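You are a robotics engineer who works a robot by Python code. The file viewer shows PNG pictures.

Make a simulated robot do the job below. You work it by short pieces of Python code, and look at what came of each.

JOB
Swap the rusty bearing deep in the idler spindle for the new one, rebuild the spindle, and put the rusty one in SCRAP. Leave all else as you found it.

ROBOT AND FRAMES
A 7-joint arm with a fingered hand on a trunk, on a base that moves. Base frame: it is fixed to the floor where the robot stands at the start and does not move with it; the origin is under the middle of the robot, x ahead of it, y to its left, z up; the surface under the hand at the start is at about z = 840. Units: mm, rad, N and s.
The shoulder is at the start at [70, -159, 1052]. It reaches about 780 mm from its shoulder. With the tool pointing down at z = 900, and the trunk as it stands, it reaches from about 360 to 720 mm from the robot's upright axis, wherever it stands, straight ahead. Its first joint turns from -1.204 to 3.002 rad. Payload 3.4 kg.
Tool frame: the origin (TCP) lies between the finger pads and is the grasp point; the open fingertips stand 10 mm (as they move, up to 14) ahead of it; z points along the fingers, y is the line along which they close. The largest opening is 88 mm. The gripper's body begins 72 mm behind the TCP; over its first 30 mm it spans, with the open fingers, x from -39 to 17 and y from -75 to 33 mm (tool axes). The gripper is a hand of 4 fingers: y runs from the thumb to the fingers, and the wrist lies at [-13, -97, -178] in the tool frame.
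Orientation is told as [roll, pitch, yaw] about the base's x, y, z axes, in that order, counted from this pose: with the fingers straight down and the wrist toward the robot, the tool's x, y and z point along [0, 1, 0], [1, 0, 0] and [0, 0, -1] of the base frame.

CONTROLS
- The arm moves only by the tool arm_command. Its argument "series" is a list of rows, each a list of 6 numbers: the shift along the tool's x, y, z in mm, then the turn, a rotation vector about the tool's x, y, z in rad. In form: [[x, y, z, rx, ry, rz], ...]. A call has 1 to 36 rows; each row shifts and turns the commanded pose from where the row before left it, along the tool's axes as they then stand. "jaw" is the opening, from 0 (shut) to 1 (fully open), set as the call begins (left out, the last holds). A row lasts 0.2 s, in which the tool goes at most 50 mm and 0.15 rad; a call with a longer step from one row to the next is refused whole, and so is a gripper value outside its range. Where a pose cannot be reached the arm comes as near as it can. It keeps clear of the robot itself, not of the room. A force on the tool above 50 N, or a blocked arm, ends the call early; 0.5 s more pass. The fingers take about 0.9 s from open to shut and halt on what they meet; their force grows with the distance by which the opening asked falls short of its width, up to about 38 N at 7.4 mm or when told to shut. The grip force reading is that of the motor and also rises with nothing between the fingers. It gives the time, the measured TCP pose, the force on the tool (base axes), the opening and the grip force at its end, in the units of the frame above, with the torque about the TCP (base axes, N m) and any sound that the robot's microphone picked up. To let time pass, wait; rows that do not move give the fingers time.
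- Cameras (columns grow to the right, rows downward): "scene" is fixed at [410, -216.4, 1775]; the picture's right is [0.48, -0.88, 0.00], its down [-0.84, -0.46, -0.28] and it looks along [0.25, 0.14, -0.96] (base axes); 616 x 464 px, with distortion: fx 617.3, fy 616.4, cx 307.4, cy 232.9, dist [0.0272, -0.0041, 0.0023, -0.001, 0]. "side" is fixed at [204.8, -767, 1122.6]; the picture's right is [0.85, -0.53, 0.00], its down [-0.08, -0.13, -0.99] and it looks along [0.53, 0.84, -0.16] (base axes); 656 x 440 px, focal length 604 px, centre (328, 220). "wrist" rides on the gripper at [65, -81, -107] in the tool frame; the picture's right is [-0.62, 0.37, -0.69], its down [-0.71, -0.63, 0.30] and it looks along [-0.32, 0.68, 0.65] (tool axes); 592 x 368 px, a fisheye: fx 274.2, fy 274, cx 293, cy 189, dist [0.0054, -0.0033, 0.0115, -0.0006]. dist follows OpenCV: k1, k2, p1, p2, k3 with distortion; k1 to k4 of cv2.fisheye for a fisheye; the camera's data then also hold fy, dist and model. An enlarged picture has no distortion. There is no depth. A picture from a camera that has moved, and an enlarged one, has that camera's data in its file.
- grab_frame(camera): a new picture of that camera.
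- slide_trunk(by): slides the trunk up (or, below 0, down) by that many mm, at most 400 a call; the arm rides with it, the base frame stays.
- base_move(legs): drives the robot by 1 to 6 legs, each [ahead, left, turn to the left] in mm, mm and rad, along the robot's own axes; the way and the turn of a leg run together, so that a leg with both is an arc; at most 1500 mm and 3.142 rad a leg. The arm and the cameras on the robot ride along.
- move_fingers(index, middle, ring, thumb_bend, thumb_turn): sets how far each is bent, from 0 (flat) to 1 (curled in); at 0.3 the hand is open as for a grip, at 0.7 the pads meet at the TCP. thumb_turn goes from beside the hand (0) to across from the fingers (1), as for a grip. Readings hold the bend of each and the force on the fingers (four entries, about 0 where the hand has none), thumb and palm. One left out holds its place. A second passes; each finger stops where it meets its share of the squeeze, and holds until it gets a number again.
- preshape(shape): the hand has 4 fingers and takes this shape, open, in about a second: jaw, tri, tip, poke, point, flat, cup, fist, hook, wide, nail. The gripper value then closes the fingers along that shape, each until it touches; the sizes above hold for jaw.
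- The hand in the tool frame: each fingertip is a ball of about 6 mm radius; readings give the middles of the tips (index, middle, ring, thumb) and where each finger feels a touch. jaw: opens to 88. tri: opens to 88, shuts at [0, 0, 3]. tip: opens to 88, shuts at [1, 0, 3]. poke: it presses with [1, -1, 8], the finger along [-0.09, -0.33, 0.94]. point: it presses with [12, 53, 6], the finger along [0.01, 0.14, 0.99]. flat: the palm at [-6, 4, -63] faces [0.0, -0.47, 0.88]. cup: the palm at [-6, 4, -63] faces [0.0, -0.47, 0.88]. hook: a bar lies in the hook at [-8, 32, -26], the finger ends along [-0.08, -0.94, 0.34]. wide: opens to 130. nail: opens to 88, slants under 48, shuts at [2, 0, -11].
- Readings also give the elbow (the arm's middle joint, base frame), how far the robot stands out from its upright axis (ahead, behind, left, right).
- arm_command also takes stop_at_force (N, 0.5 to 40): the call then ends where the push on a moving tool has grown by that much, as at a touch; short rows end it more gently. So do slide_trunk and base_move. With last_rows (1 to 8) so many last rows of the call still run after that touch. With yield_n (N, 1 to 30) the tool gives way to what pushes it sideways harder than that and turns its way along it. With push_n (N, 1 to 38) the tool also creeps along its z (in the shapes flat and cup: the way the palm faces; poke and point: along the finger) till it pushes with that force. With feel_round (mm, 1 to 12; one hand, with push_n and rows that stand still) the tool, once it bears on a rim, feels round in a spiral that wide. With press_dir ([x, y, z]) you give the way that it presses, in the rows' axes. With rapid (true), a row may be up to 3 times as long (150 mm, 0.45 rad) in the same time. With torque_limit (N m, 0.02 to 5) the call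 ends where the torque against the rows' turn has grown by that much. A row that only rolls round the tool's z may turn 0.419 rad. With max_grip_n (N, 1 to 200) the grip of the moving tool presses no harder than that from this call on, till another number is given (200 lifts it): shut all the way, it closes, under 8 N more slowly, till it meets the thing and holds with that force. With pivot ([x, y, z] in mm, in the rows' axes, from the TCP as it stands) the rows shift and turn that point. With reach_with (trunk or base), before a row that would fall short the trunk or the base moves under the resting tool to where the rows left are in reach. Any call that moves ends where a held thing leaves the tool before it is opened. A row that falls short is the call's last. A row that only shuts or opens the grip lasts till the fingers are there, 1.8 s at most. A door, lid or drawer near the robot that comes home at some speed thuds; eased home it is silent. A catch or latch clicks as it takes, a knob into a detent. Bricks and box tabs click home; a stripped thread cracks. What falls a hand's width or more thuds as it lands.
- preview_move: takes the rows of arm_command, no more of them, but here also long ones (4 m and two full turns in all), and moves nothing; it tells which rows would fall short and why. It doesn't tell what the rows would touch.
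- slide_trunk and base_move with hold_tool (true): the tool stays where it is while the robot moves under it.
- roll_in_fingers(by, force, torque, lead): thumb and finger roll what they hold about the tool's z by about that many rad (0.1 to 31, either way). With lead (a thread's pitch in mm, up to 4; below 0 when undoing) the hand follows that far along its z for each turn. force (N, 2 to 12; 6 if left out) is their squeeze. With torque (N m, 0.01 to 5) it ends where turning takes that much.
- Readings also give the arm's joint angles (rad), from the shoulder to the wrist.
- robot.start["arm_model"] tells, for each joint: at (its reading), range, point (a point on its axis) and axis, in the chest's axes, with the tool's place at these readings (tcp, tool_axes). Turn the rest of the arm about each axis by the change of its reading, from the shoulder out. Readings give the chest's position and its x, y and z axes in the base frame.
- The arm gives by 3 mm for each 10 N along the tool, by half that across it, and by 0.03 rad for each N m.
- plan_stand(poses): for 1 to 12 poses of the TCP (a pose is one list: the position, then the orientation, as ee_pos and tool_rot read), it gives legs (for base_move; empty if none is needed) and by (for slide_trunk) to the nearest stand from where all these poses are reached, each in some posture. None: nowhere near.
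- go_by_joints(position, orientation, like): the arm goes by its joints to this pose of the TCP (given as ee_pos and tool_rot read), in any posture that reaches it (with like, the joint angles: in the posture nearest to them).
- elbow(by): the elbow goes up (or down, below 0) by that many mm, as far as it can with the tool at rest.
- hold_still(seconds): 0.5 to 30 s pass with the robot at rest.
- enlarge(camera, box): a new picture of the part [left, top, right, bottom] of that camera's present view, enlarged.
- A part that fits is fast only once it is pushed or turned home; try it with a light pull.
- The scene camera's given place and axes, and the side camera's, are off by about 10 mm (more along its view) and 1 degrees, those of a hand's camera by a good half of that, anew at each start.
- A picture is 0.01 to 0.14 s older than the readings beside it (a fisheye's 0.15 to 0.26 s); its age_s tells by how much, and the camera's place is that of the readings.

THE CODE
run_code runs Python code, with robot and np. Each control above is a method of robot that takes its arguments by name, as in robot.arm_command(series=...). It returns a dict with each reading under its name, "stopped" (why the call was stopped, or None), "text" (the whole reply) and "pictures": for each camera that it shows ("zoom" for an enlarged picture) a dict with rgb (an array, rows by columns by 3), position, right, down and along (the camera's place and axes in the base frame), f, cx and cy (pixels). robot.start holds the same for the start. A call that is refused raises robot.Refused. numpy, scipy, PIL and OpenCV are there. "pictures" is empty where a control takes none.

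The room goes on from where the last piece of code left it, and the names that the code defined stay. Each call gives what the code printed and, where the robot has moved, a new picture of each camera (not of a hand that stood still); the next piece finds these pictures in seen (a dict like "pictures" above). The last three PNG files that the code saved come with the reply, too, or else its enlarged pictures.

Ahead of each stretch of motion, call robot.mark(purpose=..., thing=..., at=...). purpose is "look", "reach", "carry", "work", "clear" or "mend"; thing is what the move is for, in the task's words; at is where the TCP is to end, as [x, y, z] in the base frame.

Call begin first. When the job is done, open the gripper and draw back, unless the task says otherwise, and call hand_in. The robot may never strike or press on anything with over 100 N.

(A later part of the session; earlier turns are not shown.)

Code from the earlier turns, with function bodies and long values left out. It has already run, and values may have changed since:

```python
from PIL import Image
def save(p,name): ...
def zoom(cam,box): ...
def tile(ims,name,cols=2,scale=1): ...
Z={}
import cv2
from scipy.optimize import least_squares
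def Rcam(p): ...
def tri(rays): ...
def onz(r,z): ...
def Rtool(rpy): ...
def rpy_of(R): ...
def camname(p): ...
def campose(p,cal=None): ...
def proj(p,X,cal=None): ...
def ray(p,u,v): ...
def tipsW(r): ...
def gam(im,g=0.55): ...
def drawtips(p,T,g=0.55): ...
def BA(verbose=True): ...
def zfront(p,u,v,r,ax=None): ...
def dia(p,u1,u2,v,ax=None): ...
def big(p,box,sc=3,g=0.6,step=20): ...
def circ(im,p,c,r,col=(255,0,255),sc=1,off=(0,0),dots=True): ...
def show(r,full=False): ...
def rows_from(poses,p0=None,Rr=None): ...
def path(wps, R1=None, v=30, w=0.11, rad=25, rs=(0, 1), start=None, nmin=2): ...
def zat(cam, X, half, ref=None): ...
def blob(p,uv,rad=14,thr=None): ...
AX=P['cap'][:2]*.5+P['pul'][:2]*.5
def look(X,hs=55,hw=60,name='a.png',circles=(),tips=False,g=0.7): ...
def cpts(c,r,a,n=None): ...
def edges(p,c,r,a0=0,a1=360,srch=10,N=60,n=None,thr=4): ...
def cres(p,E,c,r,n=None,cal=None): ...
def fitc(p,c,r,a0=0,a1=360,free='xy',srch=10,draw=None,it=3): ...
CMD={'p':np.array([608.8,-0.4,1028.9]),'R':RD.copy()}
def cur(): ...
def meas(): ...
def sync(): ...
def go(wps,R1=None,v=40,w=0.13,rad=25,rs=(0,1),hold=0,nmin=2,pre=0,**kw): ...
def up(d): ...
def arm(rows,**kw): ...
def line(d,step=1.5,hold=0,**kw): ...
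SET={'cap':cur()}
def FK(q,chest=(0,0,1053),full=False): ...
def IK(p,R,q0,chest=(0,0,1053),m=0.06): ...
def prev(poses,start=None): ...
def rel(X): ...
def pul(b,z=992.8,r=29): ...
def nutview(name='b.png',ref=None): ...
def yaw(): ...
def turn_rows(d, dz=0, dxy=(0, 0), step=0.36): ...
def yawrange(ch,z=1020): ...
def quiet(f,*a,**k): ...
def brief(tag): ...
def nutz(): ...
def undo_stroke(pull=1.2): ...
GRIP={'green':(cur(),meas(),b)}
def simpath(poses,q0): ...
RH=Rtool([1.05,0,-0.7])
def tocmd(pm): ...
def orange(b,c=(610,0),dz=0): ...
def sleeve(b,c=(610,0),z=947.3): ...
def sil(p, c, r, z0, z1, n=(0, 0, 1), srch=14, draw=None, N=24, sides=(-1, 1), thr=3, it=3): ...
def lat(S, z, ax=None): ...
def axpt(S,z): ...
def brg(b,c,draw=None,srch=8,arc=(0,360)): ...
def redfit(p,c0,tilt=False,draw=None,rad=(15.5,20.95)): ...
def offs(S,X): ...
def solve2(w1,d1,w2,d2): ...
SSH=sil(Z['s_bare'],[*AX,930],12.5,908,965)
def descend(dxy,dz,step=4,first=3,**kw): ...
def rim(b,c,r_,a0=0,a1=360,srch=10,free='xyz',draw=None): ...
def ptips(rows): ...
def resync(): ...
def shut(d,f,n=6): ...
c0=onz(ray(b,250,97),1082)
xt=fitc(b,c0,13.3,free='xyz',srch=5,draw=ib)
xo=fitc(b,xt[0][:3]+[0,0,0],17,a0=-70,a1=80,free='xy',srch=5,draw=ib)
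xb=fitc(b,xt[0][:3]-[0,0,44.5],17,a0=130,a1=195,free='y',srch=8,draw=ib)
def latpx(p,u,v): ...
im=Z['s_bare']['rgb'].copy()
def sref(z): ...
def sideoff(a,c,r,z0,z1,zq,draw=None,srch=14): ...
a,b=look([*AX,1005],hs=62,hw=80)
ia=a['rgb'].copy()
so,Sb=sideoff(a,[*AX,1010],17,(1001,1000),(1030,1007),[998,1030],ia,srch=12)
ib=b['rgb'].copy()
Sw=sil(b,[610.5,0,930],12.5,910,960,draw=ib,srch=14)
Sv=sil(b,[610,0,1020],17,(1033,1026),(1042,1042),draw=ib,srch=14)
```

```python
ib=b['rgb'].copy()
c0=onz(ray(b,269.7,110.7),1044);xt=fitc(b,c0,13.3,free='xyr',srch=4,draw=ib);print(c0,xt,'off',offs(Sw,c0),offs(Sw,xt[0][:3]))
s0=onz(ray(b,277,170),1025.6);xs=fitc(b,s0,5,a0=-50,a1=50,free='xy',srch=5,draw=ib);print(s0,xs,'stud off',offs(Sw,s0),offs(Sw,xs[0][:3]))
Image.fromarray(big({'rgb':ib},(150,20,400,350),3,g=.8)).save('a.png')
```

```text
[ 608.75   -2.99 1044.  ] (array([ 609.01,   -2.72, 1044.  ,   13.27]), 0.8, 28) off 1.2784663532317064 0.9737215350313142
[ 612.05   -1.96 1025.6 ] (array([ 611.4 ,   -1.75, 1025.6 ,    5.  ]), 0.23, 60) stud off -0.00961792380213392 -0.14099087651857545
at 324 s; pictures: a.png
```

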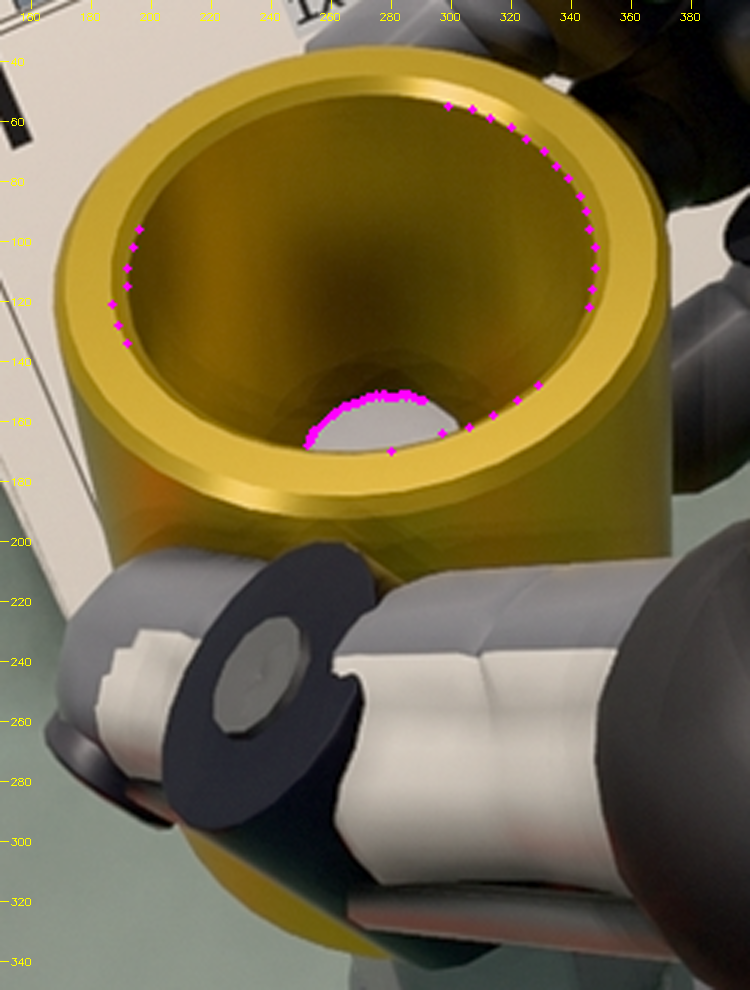

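```python
ib=b['rgb'].copy()
Sv=sil(b,[609.5,-2.7,1030],17,(1030,1022),(1040,1038),draw=ib,srch=6);print(Sv['info'],[offs(Sw,axpt(Sv,z)) for z in(998,1040)],axpt(Sv,1040))
E=np.array([(212,297),(218,308),(228,320),(240,328.5),(255,335),(270,338.3)],float)
for z in(997.5,999,1000.5):
    s=least_squares(lambda y:cres(b,E,np.array([y[0],y[1],z]),17),[610,-2]);print(z,s.x,s.fun,offs(Sw,[*s.x,z]))
Image.fromarray(big({'rgb':ib},(150,20,400,350),3,g=.8)).save('a.png')
```

```text
[(21, 0.19), (6, 0.45)] [np.float64(0.6985443750069591), np.float64(2.165619827937788)] [ 646.28   -8.36 1040.  ]
997.5 [613.25   0.27] [ 0.16  0.11 -0.31 -0.13  0.05  0.16] -2.1525122281022
999 [612.31   0.21] [ 0.22  0.1  -0.35 -0.17  0.04  0.22] -1.9897747350562986
1000.5 [611.37   0.14] [ 0.27  0.1  -0.39 -0.21  0.04  0.27] -1.827175325496266
at 324 s; pictures: a.png
```

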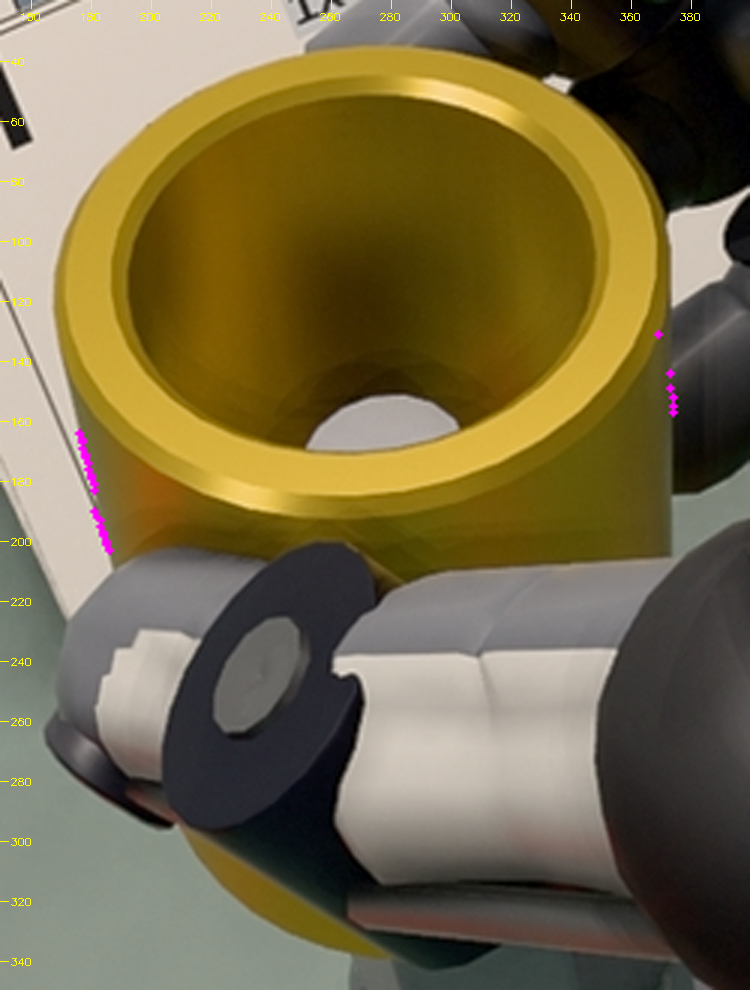

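```python
def planes(p,L,Rr,c,r):
    o=campose(p)[0];v=np.array(c,float)-o;v[2]=0;v/=np.linalg.norm(v);w=np.cross(v,[0,0,1]);Ns=[]
    for e0,e1 in(L,Rr):
        nn=np.cross(ray(p,*e0)[1],ray(p,*e1)[1]);nn/=np.linalg.norm(nn);Ns.append(nn*np.sign(nn@w))
    mid=Ns[0]+Ns[1];mid/=np.linalg.norm(mid);half=np.arccos(Ns[0]@Ns[1])/2
    return dict(o=o,n=mid,D=r/np.sin(half),w=w,v=v)
Sm=planes(b,((170.3,136),(210.5,295)),((373.5,110),(373.5,203)),[610,-2,1020],17);print([offs(Sw,axpt(Sm,z)) for z in(998,1044)],axpt(Sm,1020))
RS=Rtool([1.05-0.075,0,-0.7])
r=go([CMD['p']+[0.3,0.3,0]],RS,v=5,w=0.04)
a,b=look([*AX,1005],hs=62,hw=80)
ia=a['rgb'].copy();so,Sb=sideoff(a,[*AX,1010],17,(1001,1000),(1030,1006),[998,1030],ia,srch=12)
ib=b['rgb'].copy();Sw=sil(b,[610.5,0,930],12.5,910,960,draw=ib,srch=14);print(Sw['info'],axpt(Sw,900),axpt(Sw,1000))
tile([ia,ib],'a.png');Image.fromarray(big({'rgb':ib},(150,20,400,370),3,g=.8)).save('b.png')
```

```text
[np.float64(-3.340744995768223), np.float64(0.6300909049032186)] [ 601.53    0.79 1020.  ]
t325.3 pos[611.8, -2.8, 1036.0] rot[0.973, 0.005, -0.702] F[-0.6, -0.4, -1.4] M[-0.04, 0.0, 0.02] open26.1 g11.8 ff[5.6, 3.9, 1.6, 0.1, 11.3, 0.1] stop:None
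   | touch: [[4.3, 13.5, 1.9], [-9.0, 14.2, 4.6], [-22.4, 10.8, 2.4], [-1.3, -18.6, 1.7]]
   | joints allow a turn about the tool's z of: [5.236, -1.396]
   cmd [ 611.5   -2.4 1036. ] err [ 0.3 -0.4  0. ] rot err [ 1.7  5.1 -2. ]
   side off [0.47 0.66] at [998, 1030] [(24, 0.05), (24, 0.02)] dia 33.6
[(22, 0.09), (24, 0.19)] [611.54   0.72 900.  ] [ 611.49    0.46 1000.  ]
at 325 s; pictures: scene, wrist, side, a.png, b.png
```

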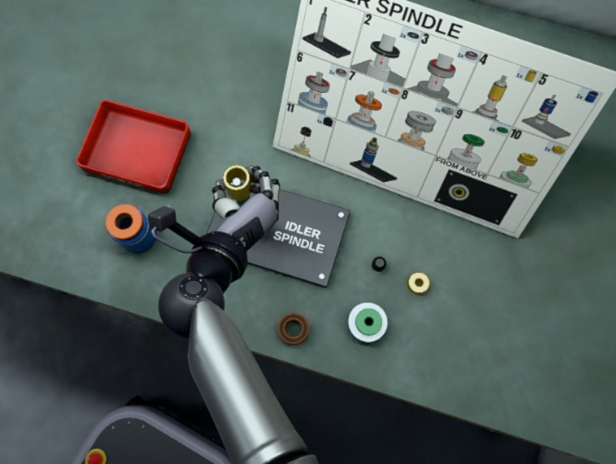

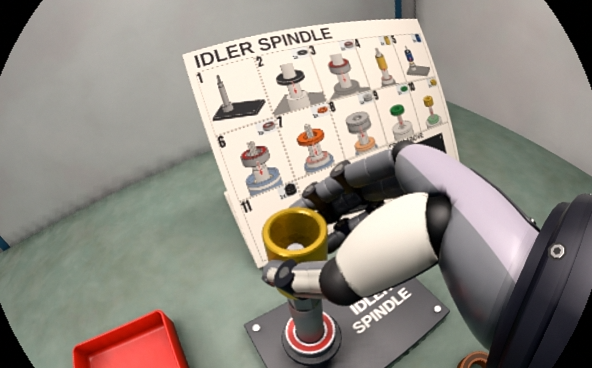

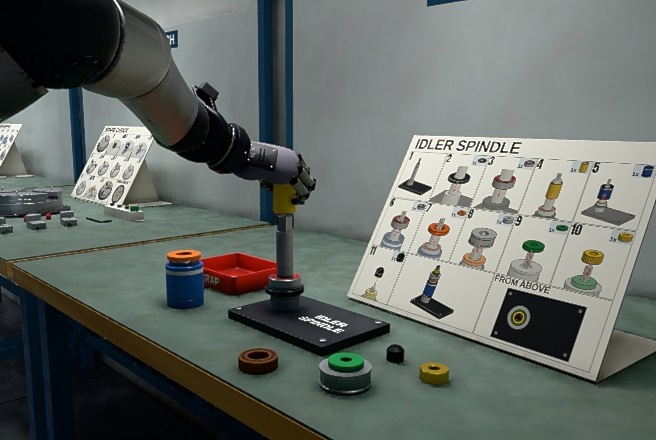

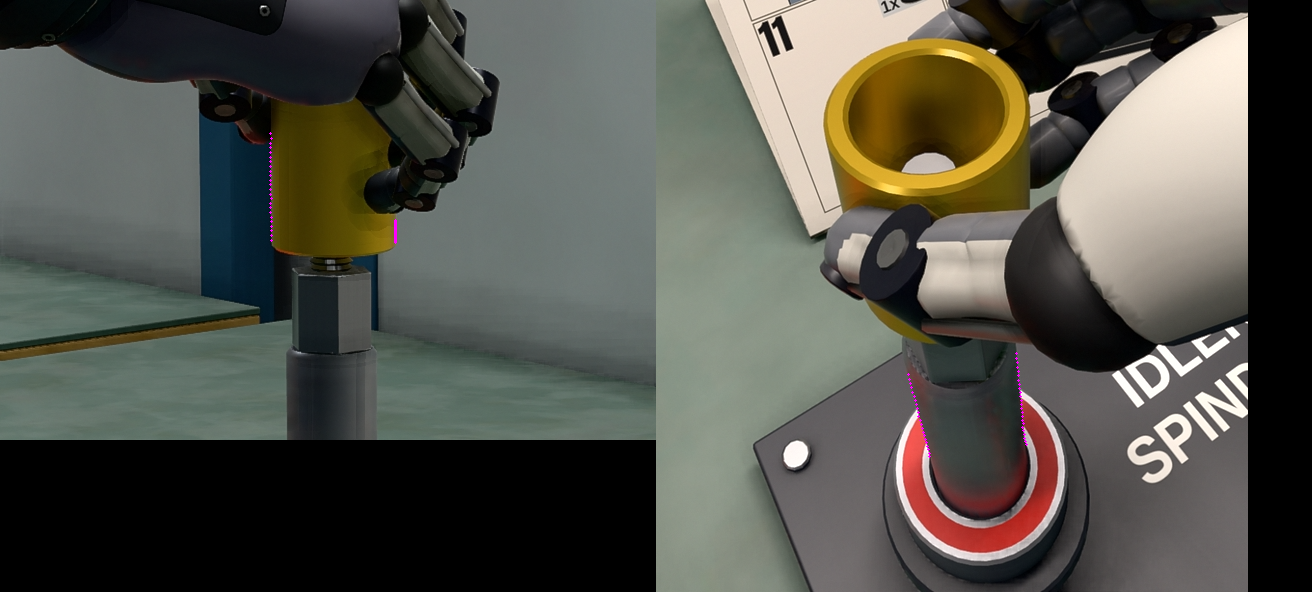

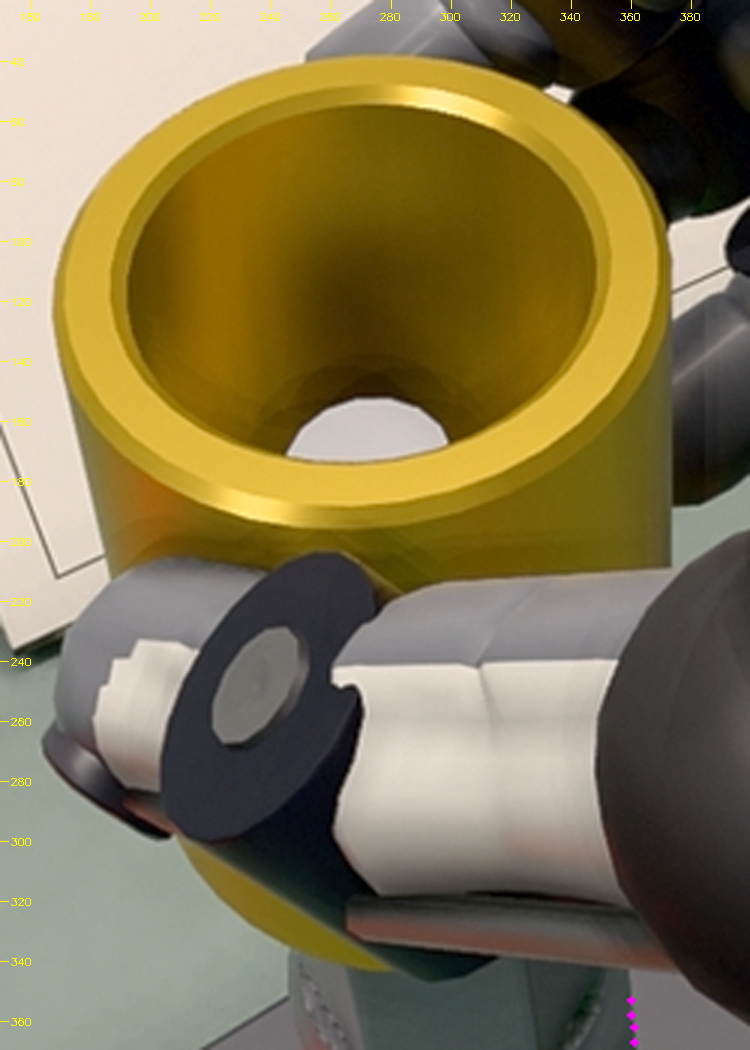

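```python
c0=onz(ray(b,269.7,114.0),1044);print('top',offs(Sw,c0))
E=np.array([(211.5,301),(217.5,311.5),(227.5,323.5),(239.5,332),(254.5,338.5),(270,342)],float)
s=least_squares(lambda y:cres(b,E,np.array([y[0],y[1],999.5]),17),[610,-2]);print('bottom',s.x,s.fun,offs(Sw,[*s.x,999.5]))
s0=onz(ray(b,272.5,172),1025.6);xs=fitc(b,s0,5,a0=-50,a1=50,free='xy',srch=5);print('stud',offs(Sw,xs[0][:3]),Sw['w'])
```

```text
top 1.3025178707782092
bottom [610.65   0.47] [ 0.51  0.13 -0.62 -0.44  0.04  0.5 ] 0.13914797898916834
stud -0.08786815092699297 [-0.18 -0.98  0.  ]
at 325 s; pictures: none, as the robot has not moved
```

```python
r=descend([-0.3,0.5],101,step=3.2,stop_at_force=6)
a,b=look([*AX,930],hs=62,hw=80)
```

```text
t332.7 pos[611.6, -2.2, 938.9] rot[0.972, 0.002, -0.701] F[0.4, -0.2, 0.5] M[-0.09, -0.03, 0.01] open26.1 g12.0 ff[5.8, 4.6, 2.4, 0.1, 10.9, 0.1] stop:stopped in row 33: the force on the tool changed by as much as was asked; the commanded pose now lies on the row's line, as far along as the tool got
   | touch: [[3.7, 13.0, 2.1], [-8.2, 13.6, 3.9], [-21.7, 10.4, 2.7], [-0.3, -19.0, 1.5]]
   | joints allow a turn about the tool's z of: [5.411, -5.236]
   | stopped in row 33: the force on the tool changed by as much as was asked; the commanded pose now lies on the row's line, as far along as the tool got
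   cmd (on line) [611.2  -1.9 938.9] off 0.5
at 333 s; pictures: scene, wrist, side, a.png
```

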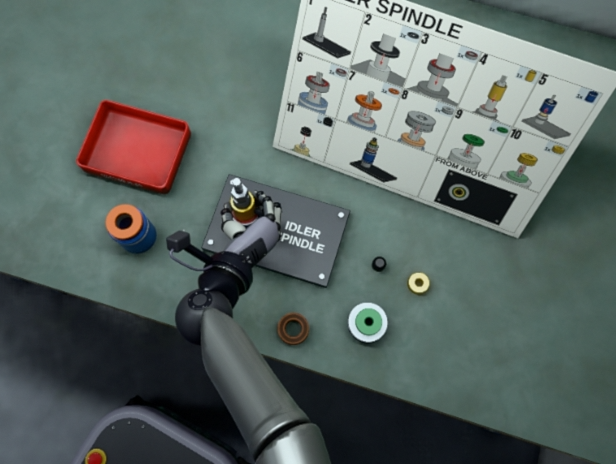

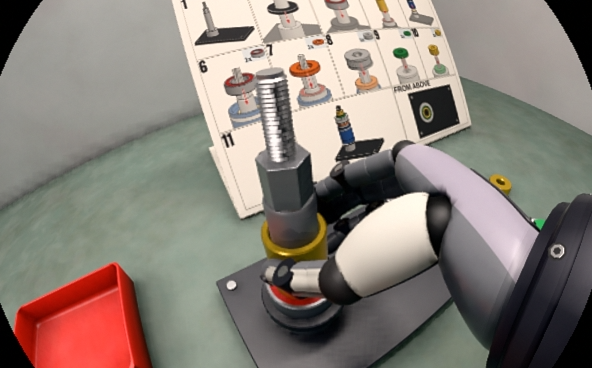

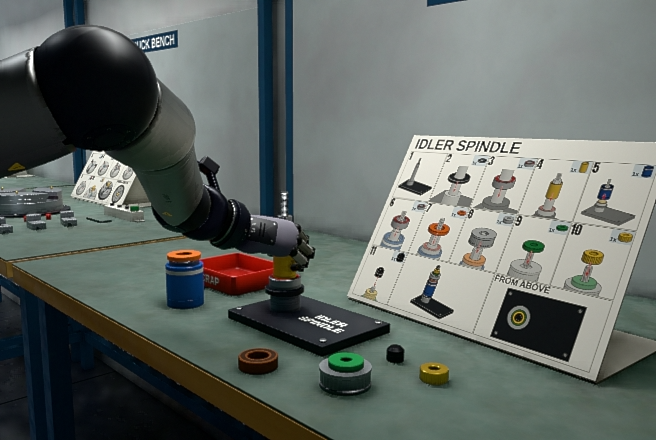

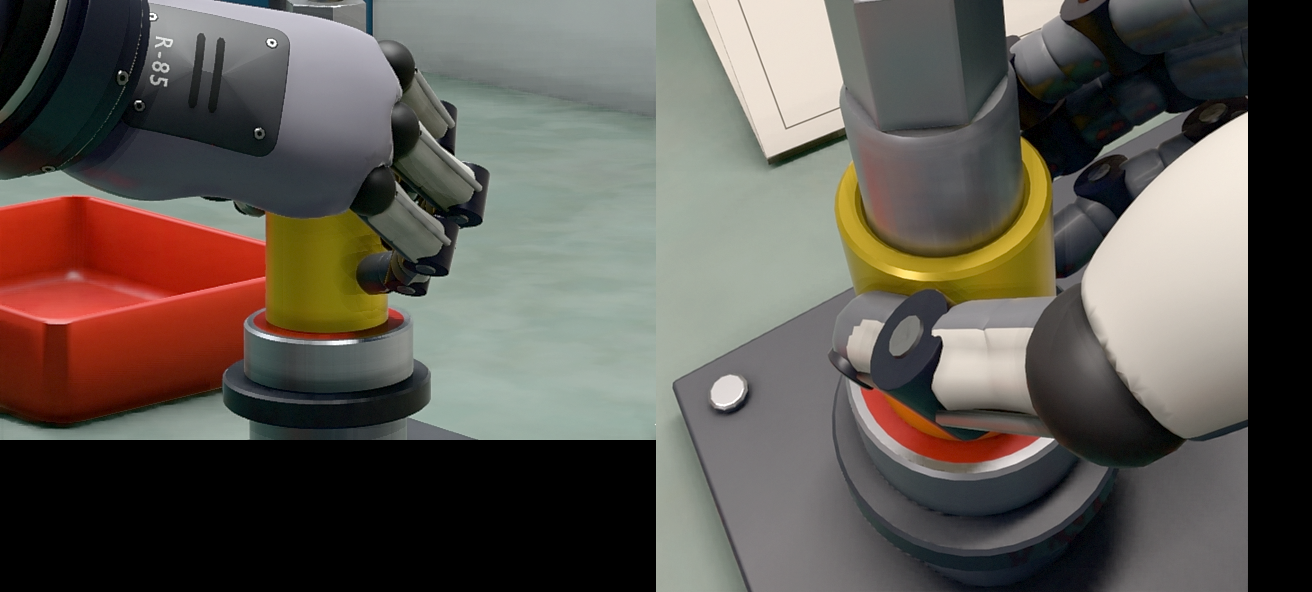

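```python
robot.mark(purpose='clear',thing='yellow sleeve',at=list(CMD['p']-65*RS[:,2]))
r=arm([[0]*6],jaw=0.66)
GHP=SET['housing'][0].copy()
robot.mark(purpose='reach',thing='blue housing',at=list(GHP))
ps=path([CMD['p']-74*RS[:,2],GHP-76*RH[:,2],GHP-42*RH[:,2]],RH,v=33,rad=[26,24],rs=(.2,.8));print(len(ps),robot.preview_move(series=rows_from(ps))['text'][:60])
r=arm(rows_from(ps),jaw=0.98)
a,b=look([505,140,895],hs=70,hw=75)
x=orange(b,(506,141),-48)
b0=Z['h_rel'][1];x0,e,n=fitc(b0,[505,141,922.3],26,a0=-70,a1=110,free='xy',srch=16);print('at release',x0,x0[:3]-Z['h_rel'][2][0])
b0=Z['h_set'][1];x0,e,n=fitc(b0,[505,141,922.3],26,a0=-70,a1=110,free='xy',srch=16);print('held',x0,x0[:3]-Z['h_set'][2][0])
s=zat('side',[*AX,935],70);tile([big(Z['s_sl'],(200,20,460,440),2),big(s,(200,20,460,440),2)],'b.png')
```

```text
t333.9 pos[612.0, -0.1, 938.4] rot[0.972, 0.006, -0.702] F[0.5, 0.5, -0.6] M[0.01, 0.03, 0.01] open59.9 g0.1 ff[0.0, 0.1, 0.0, 0.0, 0.1, 0.1] stop:None
   | mean force: [-0.22, -0.73, 0.44]
   | joints allow a turn about the tool's z of: [5.411, -5.236]
   cmd [611.2  -1.9 938.9] err [ 0.8  1.8 -0.5] rot err [ 1.6  6.5 -2. ]
12 every row is in reach
fingertips at the last pose, as now be
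t336.9 pos[481.1, 112.8, 913.3] rot[1.051, 0.0, -0.701] F[0.4, -0.2, -0.5] M[0.02, 0.03, -0.02] open82.7 g0.0 ff[0.0, 0.0, 0.0, 0.1, 0.0, 0.0] stop:None
   | joints allow a turn about the tool's z of: [6.283, -2.618]
   cmd [481.53 112.14 913.7 ] err [-0.43  0.66 -0.4 ] rot err [ 0.8 -0.6 -1. ]
   orange [504.56 141.09 922.3   26.  ] 0.42 60 [504.57 141.03 915.7   26.  ] 0.18 60 vs TCP [23.46 28.29  9.  ]
at release [504.93 140.61 922.3   26.  ] [-1.47 -0.39 29.1 ]
held [505.25 139.59 922.3   26.  ] [-1.55 -1.21 29.5 ]
at 337 s; pictures: scene, wrist, side, a.png, b.png
```

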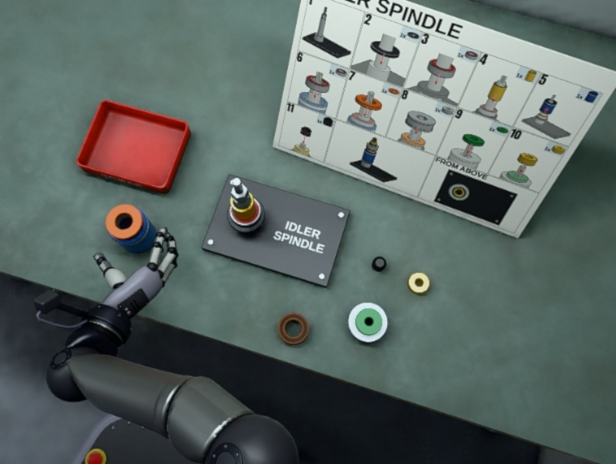

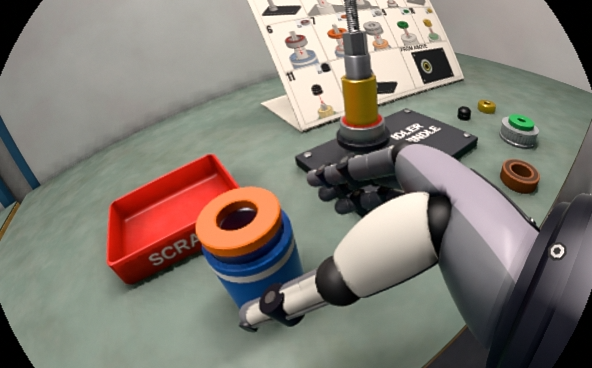

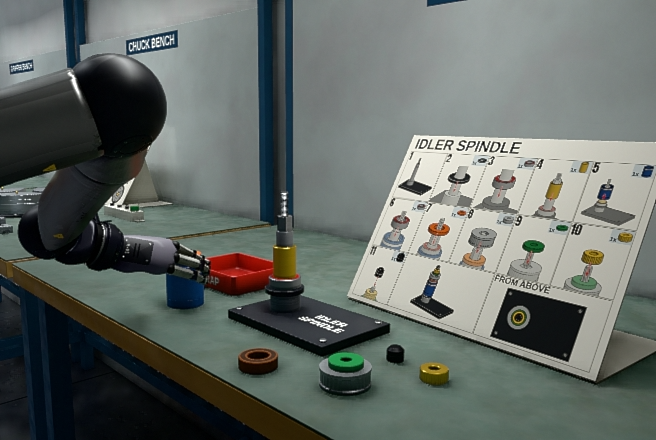

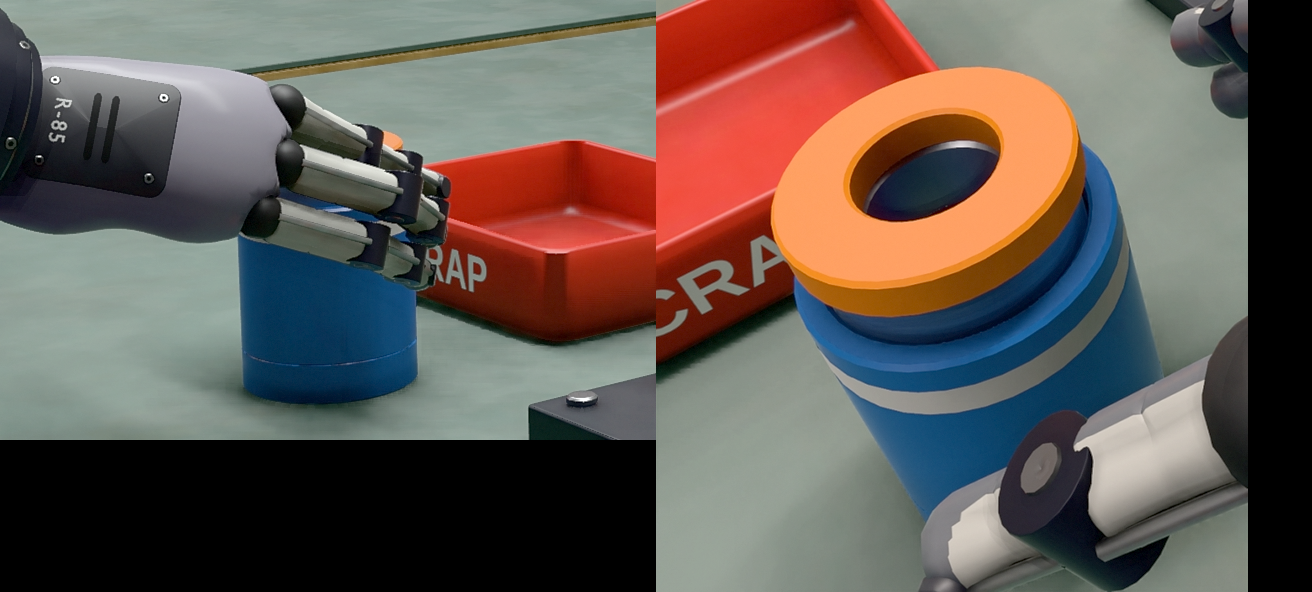

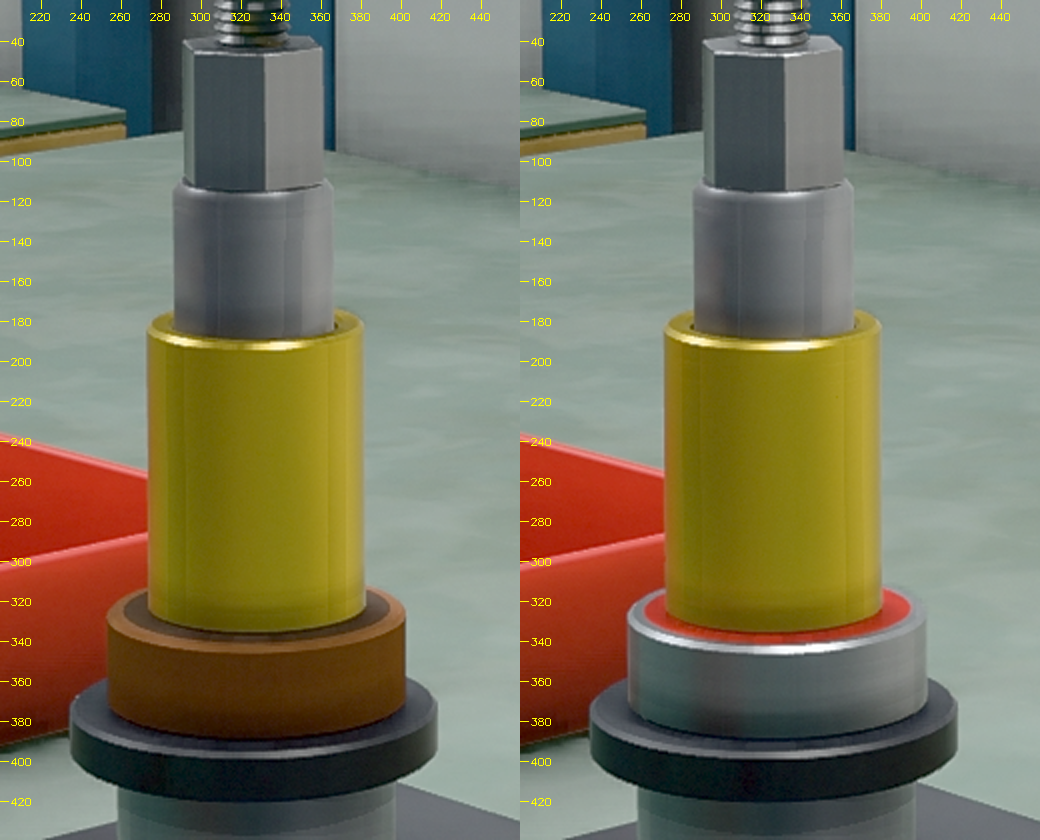

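```python
ib=b['rgb'].copy();xh=fitc(b,[*x[:2],906.3],29,a0=110,a1=270,free='xy',srch=6,draw=ib);Sh=sil(b,[*x[:2],880],29,(870,872),(900,900),draw=ib,srch=10);print('housing rim',xh,Sh['info'],offs(Sh,x[:3]))
Image.fromarray(ib).save('b.png')
r=go([CMD['p']+[23.46+1.7,28.29+1.5,9.0-29.3]],v=12)
a,b=look([505,140,895],hs=70,hw=75);x=orange(b,(506,141),-48)
```

```text
housing rim (array([504.23, 140.57, 906.3 ,  29.  ]), 0.26, 59) [(21, 0.19), (24, 0.06)] -0.7693041297423567
t338.3 pos[507.2, 142.4, 894.3] rot[1.048, -0.001, -0.699] F[0.1, 0.1, -0.6] M[-0.01, 0.0, 0.0] open82.7 g0.0 ff[0.1, 0.0, 0.1, 0.0, 0.1, 0.0] stop:None
   | joints allow a turn about the tool's z of: [6.283, -2.443]
   cmd [506.69 141.93 893.4 ] err [0.51 0.47 0.9 ] rot err [-2.2  0.5  1. ]
   orange [502.1  141.25 922.3   26.  ] 0.68 53 [503.38 141.67 915.7   26.  ] 0.57 50 vs TCP [-5.1  -1.15 28.  ]
at 338 s; pictures: scene, wrist, side, b.png, a.png
```

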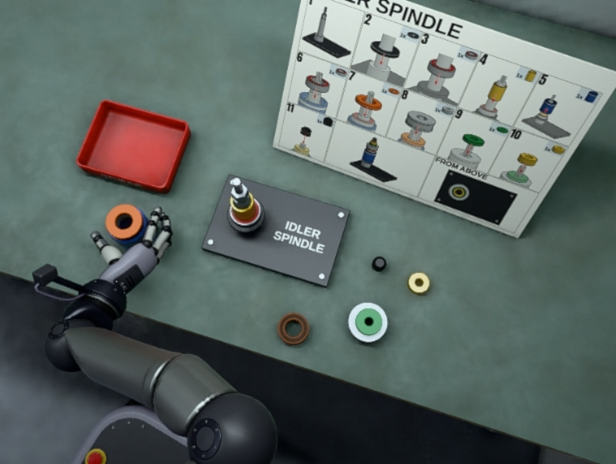

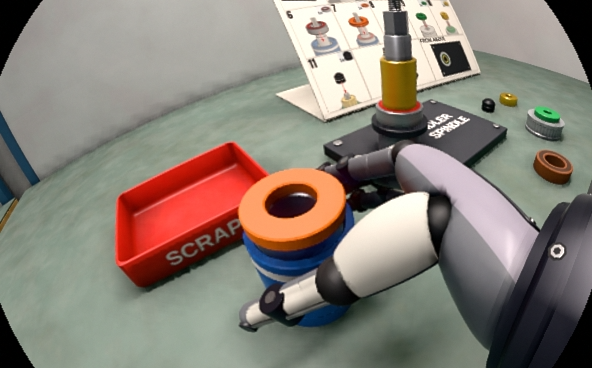

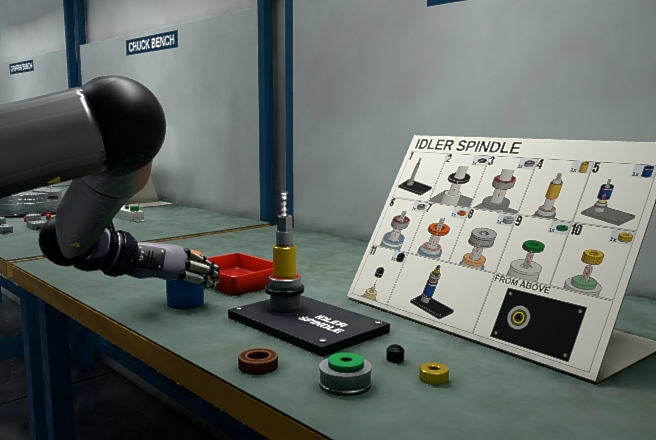

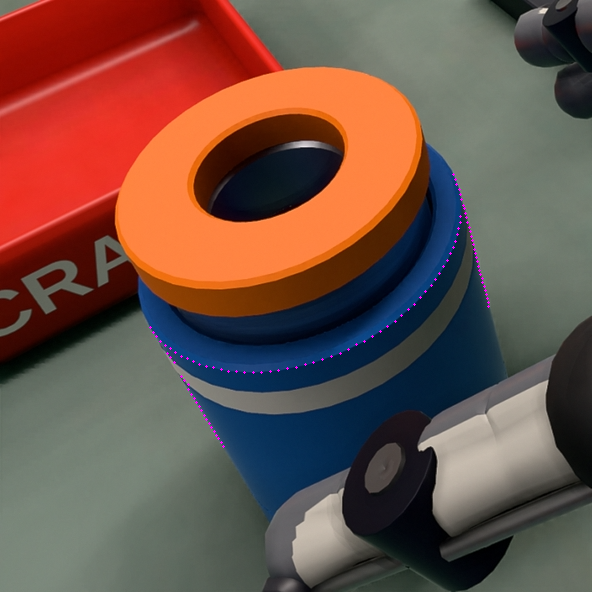

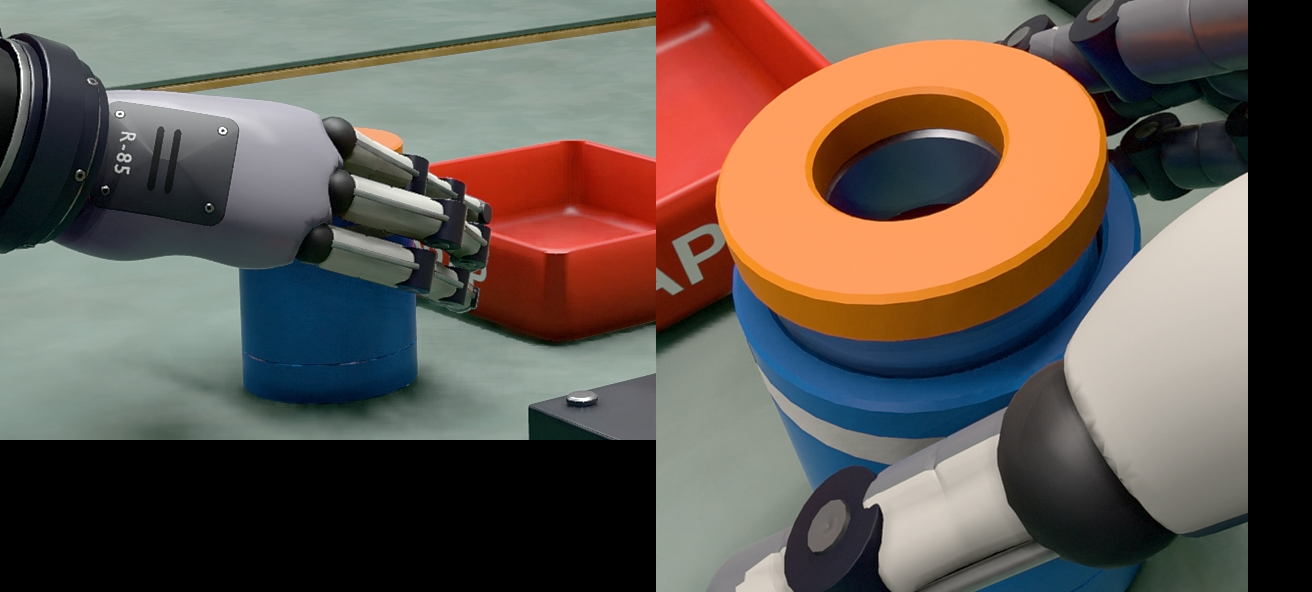

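```python
def orange2(b,c,draw=None):
    c=np.array(c,float)
    for srch in(16,7,4):
        E1=edges(b,c,26,-70,110,srch);E2=edges(b,c-[0,0,6.6],26,130,270,min(srch,10))
        s=least_squares(lambda y:np.r_[cres(b,E1,y,26),cres(b,E2,y-[0,0,6.6],26)],c,loss='cauchy',f_scale=.7);c=s.x
    if draw is not None:
        for q_ in np.r_[E1,E2]: cv2.circle(draw,(int(round(q_[0])),int(round(q_[1]))),1,(255,0,255),-1)
    return c,round(float(np.median(abs(s.fun))),2),len(s.fun)
ib=b['rgb'].copy();c,e,n=orange2(b,[504,141,922.3],ib);print(c,e,n,c-meas()[0])
c0,e,n=orange2(Z['h_set'][1],[505.2,139.6,922.3]);print('held before',c0,e,n,c0-Z['h_set'][2][0])
c1,e,n=orange2(GRIP['housing'][3],[610,-.7,970.3]);print('first grip',c1,e,n,c1-GRIP['housing'][1][0])
Image.fromarray(ib).save('b.png')
```

```text
[505.02 141.43 920.27] 0.27 115 [-2.18 -0.97 25.97]
held before [505.03 139.46 922.49] 0.49 116 [-1.77 -1.34 29.69]
first grip [609.67  -0.7  970.61] 0.29 105 [-1.53 -1.8  29.41]
at 338 s; pictures: b.png
```

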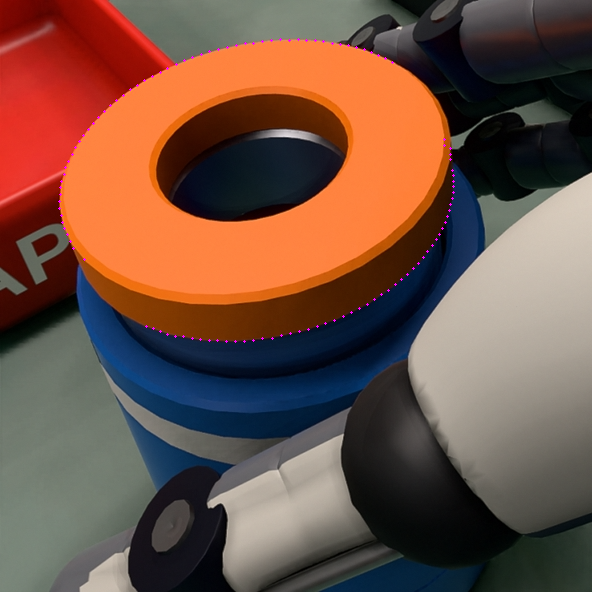

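```python
r=shut([-0.5,0.4,-2.6],22)
a,b=look([505,140,895],hs=70,hw=75,name='b.png');c,e,n=orange2(b,[505,141,921]);print(c,e,n,c-meas()[0])
if min(r['finger forces'][0],r['finger forces'][4])>5 and r['opening']>42:
    robot.mark(purpose='carry',thing='blue housing with upper bearing and orange washer',at=[611,0,942])
    top=np.array([611.3,0.5,1091])
    ps=path([CMD['p']+[0,0,120],[560,72,1098],top+[0,0,16],top],v=27,rad=[60,50,14]);print(len(ps),robot.preview_move(series=rows_from(ps))['text'][:60])
    r=arm(rows_from(ps))
    a,b=look([*AX,1045],hs=70,hw=95)
```

```text
t340.3 pos[506.9, 143.4, 890.4] rot[1.048, -0.003, -0.699] F[0.2, 1.1, -0.5] M[-0.04, -0.04, 0.0] open48.5 g22.0 ff[10.5, 5.7, 3.4, 0.1, 19.5, 0.0] stop:None
   | mean force: [0.3, 0.05, 0.31]
   | touch: [[5.2, 28.3, 3.4], [-8.3, 30.6, 2.7], [-22.8, 29.8, 0.4], [-0.1, -27.1, 2.7]]
   | joints allow a turn about the tool's z of: [6.283, -2.443]
   cmd [506.19 142.33 890.8 ] err [ 0.71  1.07 -0.4 ] rot err [-3.5 -1.   1. ]
[504.55 141.46 922.6 ] 0.3 114 [-2.35 -1.94 32.2 ]
17 every row is in reach
fingertips at the last pose, as now be
t344.7 pos[613.5, 0.5, 1090.9] rot[1.049, 0.002, -0.7] F[-0.6, 0.0, -3.9] M[0.02, -0.03, 0.01] open45.2 g21.6 ff[11.0, 6.8, 3.0, 0.0, 21.3, 0.0] stop:None
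   | touch: [[3.6, 27.4, 1.1], [-10.7, 29.3, 2.8], [-24.4, 28.2, 0.6], [-1.3, -28.2, 2.3]]
   | joints allow a turn about the tool's z of: [5.236, -4.189]
   cmd [ 611.3    0.5 1091. ] err [ 2.2 -0.  -0.1] rot err [0.5 2.2 0. ]
at 345 s; pictures: scene, wrist, side, b.png, a.png
```

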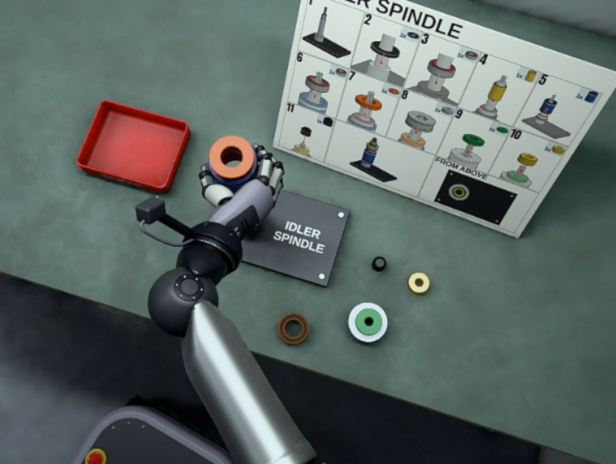

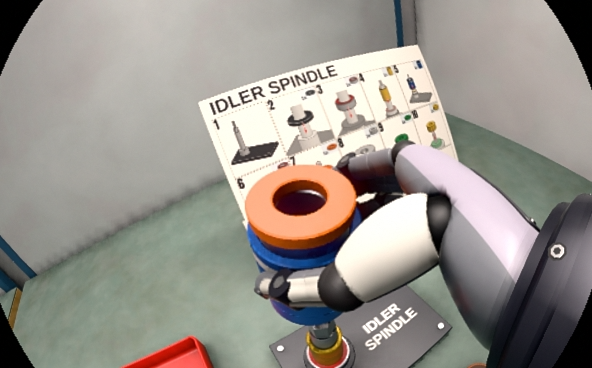

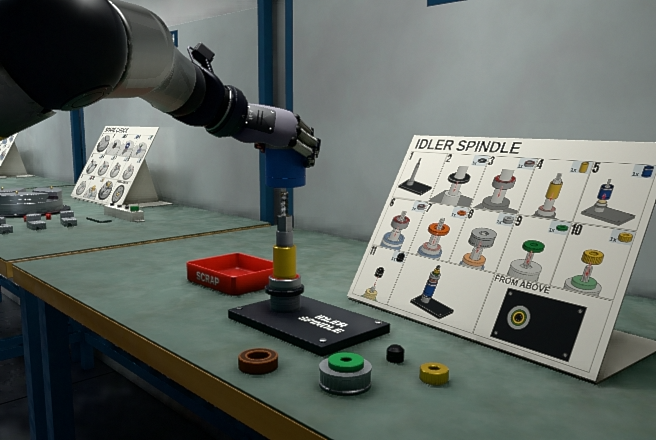

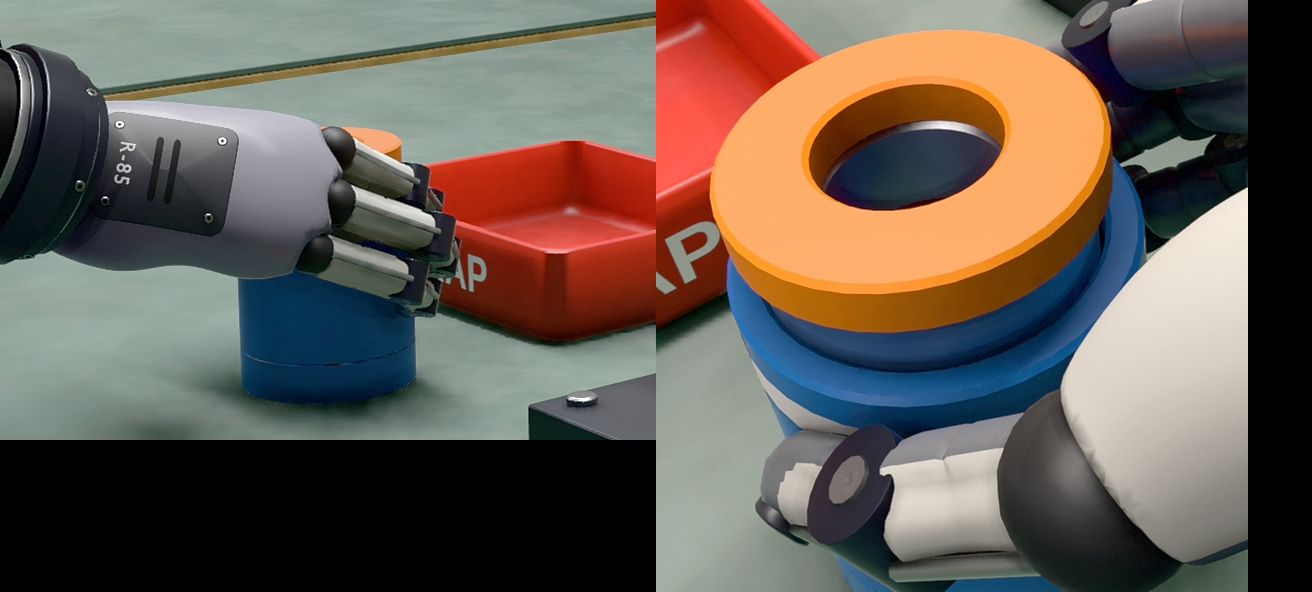

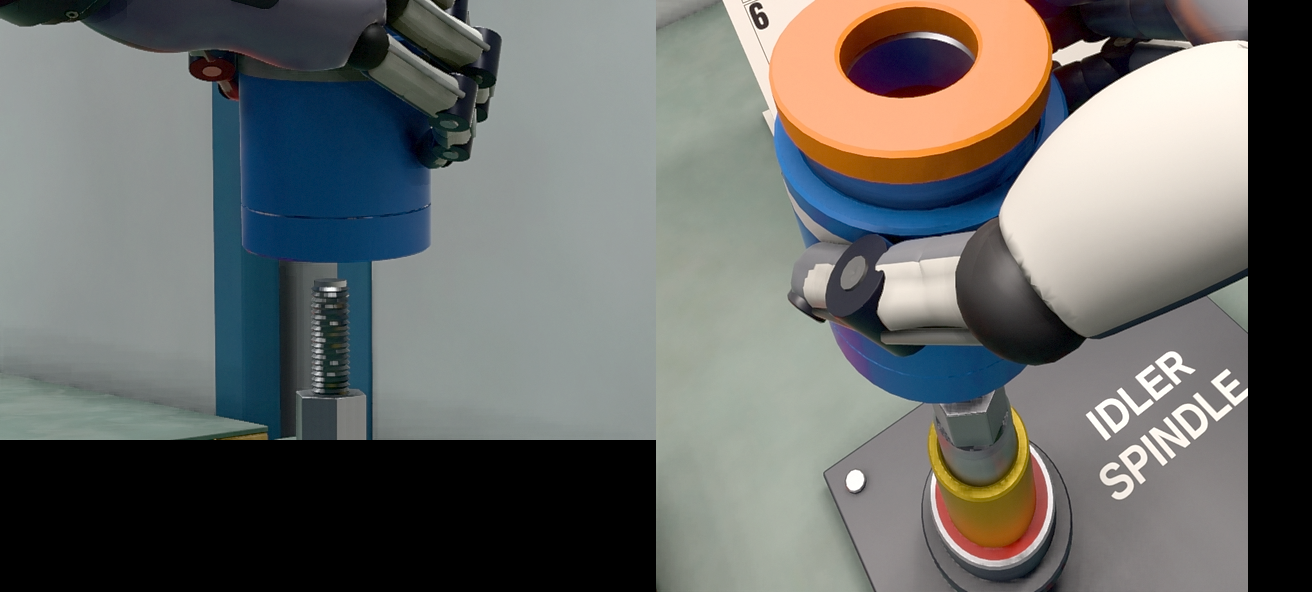

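```python
def hmeas(zb,name='a.png',axis=None):
    a=zat('side',[*AX,zb+15],62);ia=a['rgb'].copy()
    so,Sb=sideoff(a,[*AX,zb+20],29,(zb+3,zb+2),(zb+44,zb+24),[zb,zb+75],ia,srch=14)
    m=meas()[0]
    wt=zat('wrist',m+[0,0,22],75);it=wt['rgb'].copy();c,e,n=orange2(wt,m+[-2.3,-2,31.5],it)
    wb=zat('wrist',[*AX,zb-25],62);ib=wb['rgb'].copy()
    xb=fitc(wb,[c[0],c[1],c[2]-81.6],29,a0=125,a1=215,free='xy',srch=14,draw=ib)
    Sw=axis(wb,ib) if axis else sil(wb,[611,0,925],17,906,943,draw=ib,srch=14)
    print('   orange',c,e,n,'bottom',xb,'axis',Sw['info'],axpt(Sw,920),axpt(Sw,1020))
    wo=[offs(Sw,xb[0][:3]),offs(Sw,c)];print('   wrist off bottom/top',np.round(wo,2),Sw['w'])
    B=solve2(SSH['w'],so[0],Sw['w'],wo[0]);T_=solve2(SSH['w'],so[1],Sw['w'],wo[1]);print('   xy off bottom',B,'top',T_)
    tile([ia,it,ib],name,cols=3);return B,T_,c,xb[0][:3],Sw
B,T_,c,xb,Sw=hmeas(1035)
```

```text
side off [1.86 1.12] at [1035, 1110] [(24, 0.16), (23, 0.17)] dia 57.6
   orange [ 610.54   -0.81 1123.08] 1.27 29 bottom (array([ 609.74,   -0.38, 1041.48,   29.  ]), 0.34, 52) axis [(22, 0.1), (23, 0.17)] [610.53   1.36 920.  ] [ 610.43    0.6  1020.  ]
   wrist off bottom/top [0.91 0.6 ] [-0.13 -0.99  0.  ]
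   xy off bottom [ 1.51 -1.12] top [ 0.88 -0.72]
at 345 s; pictures: a.png
```

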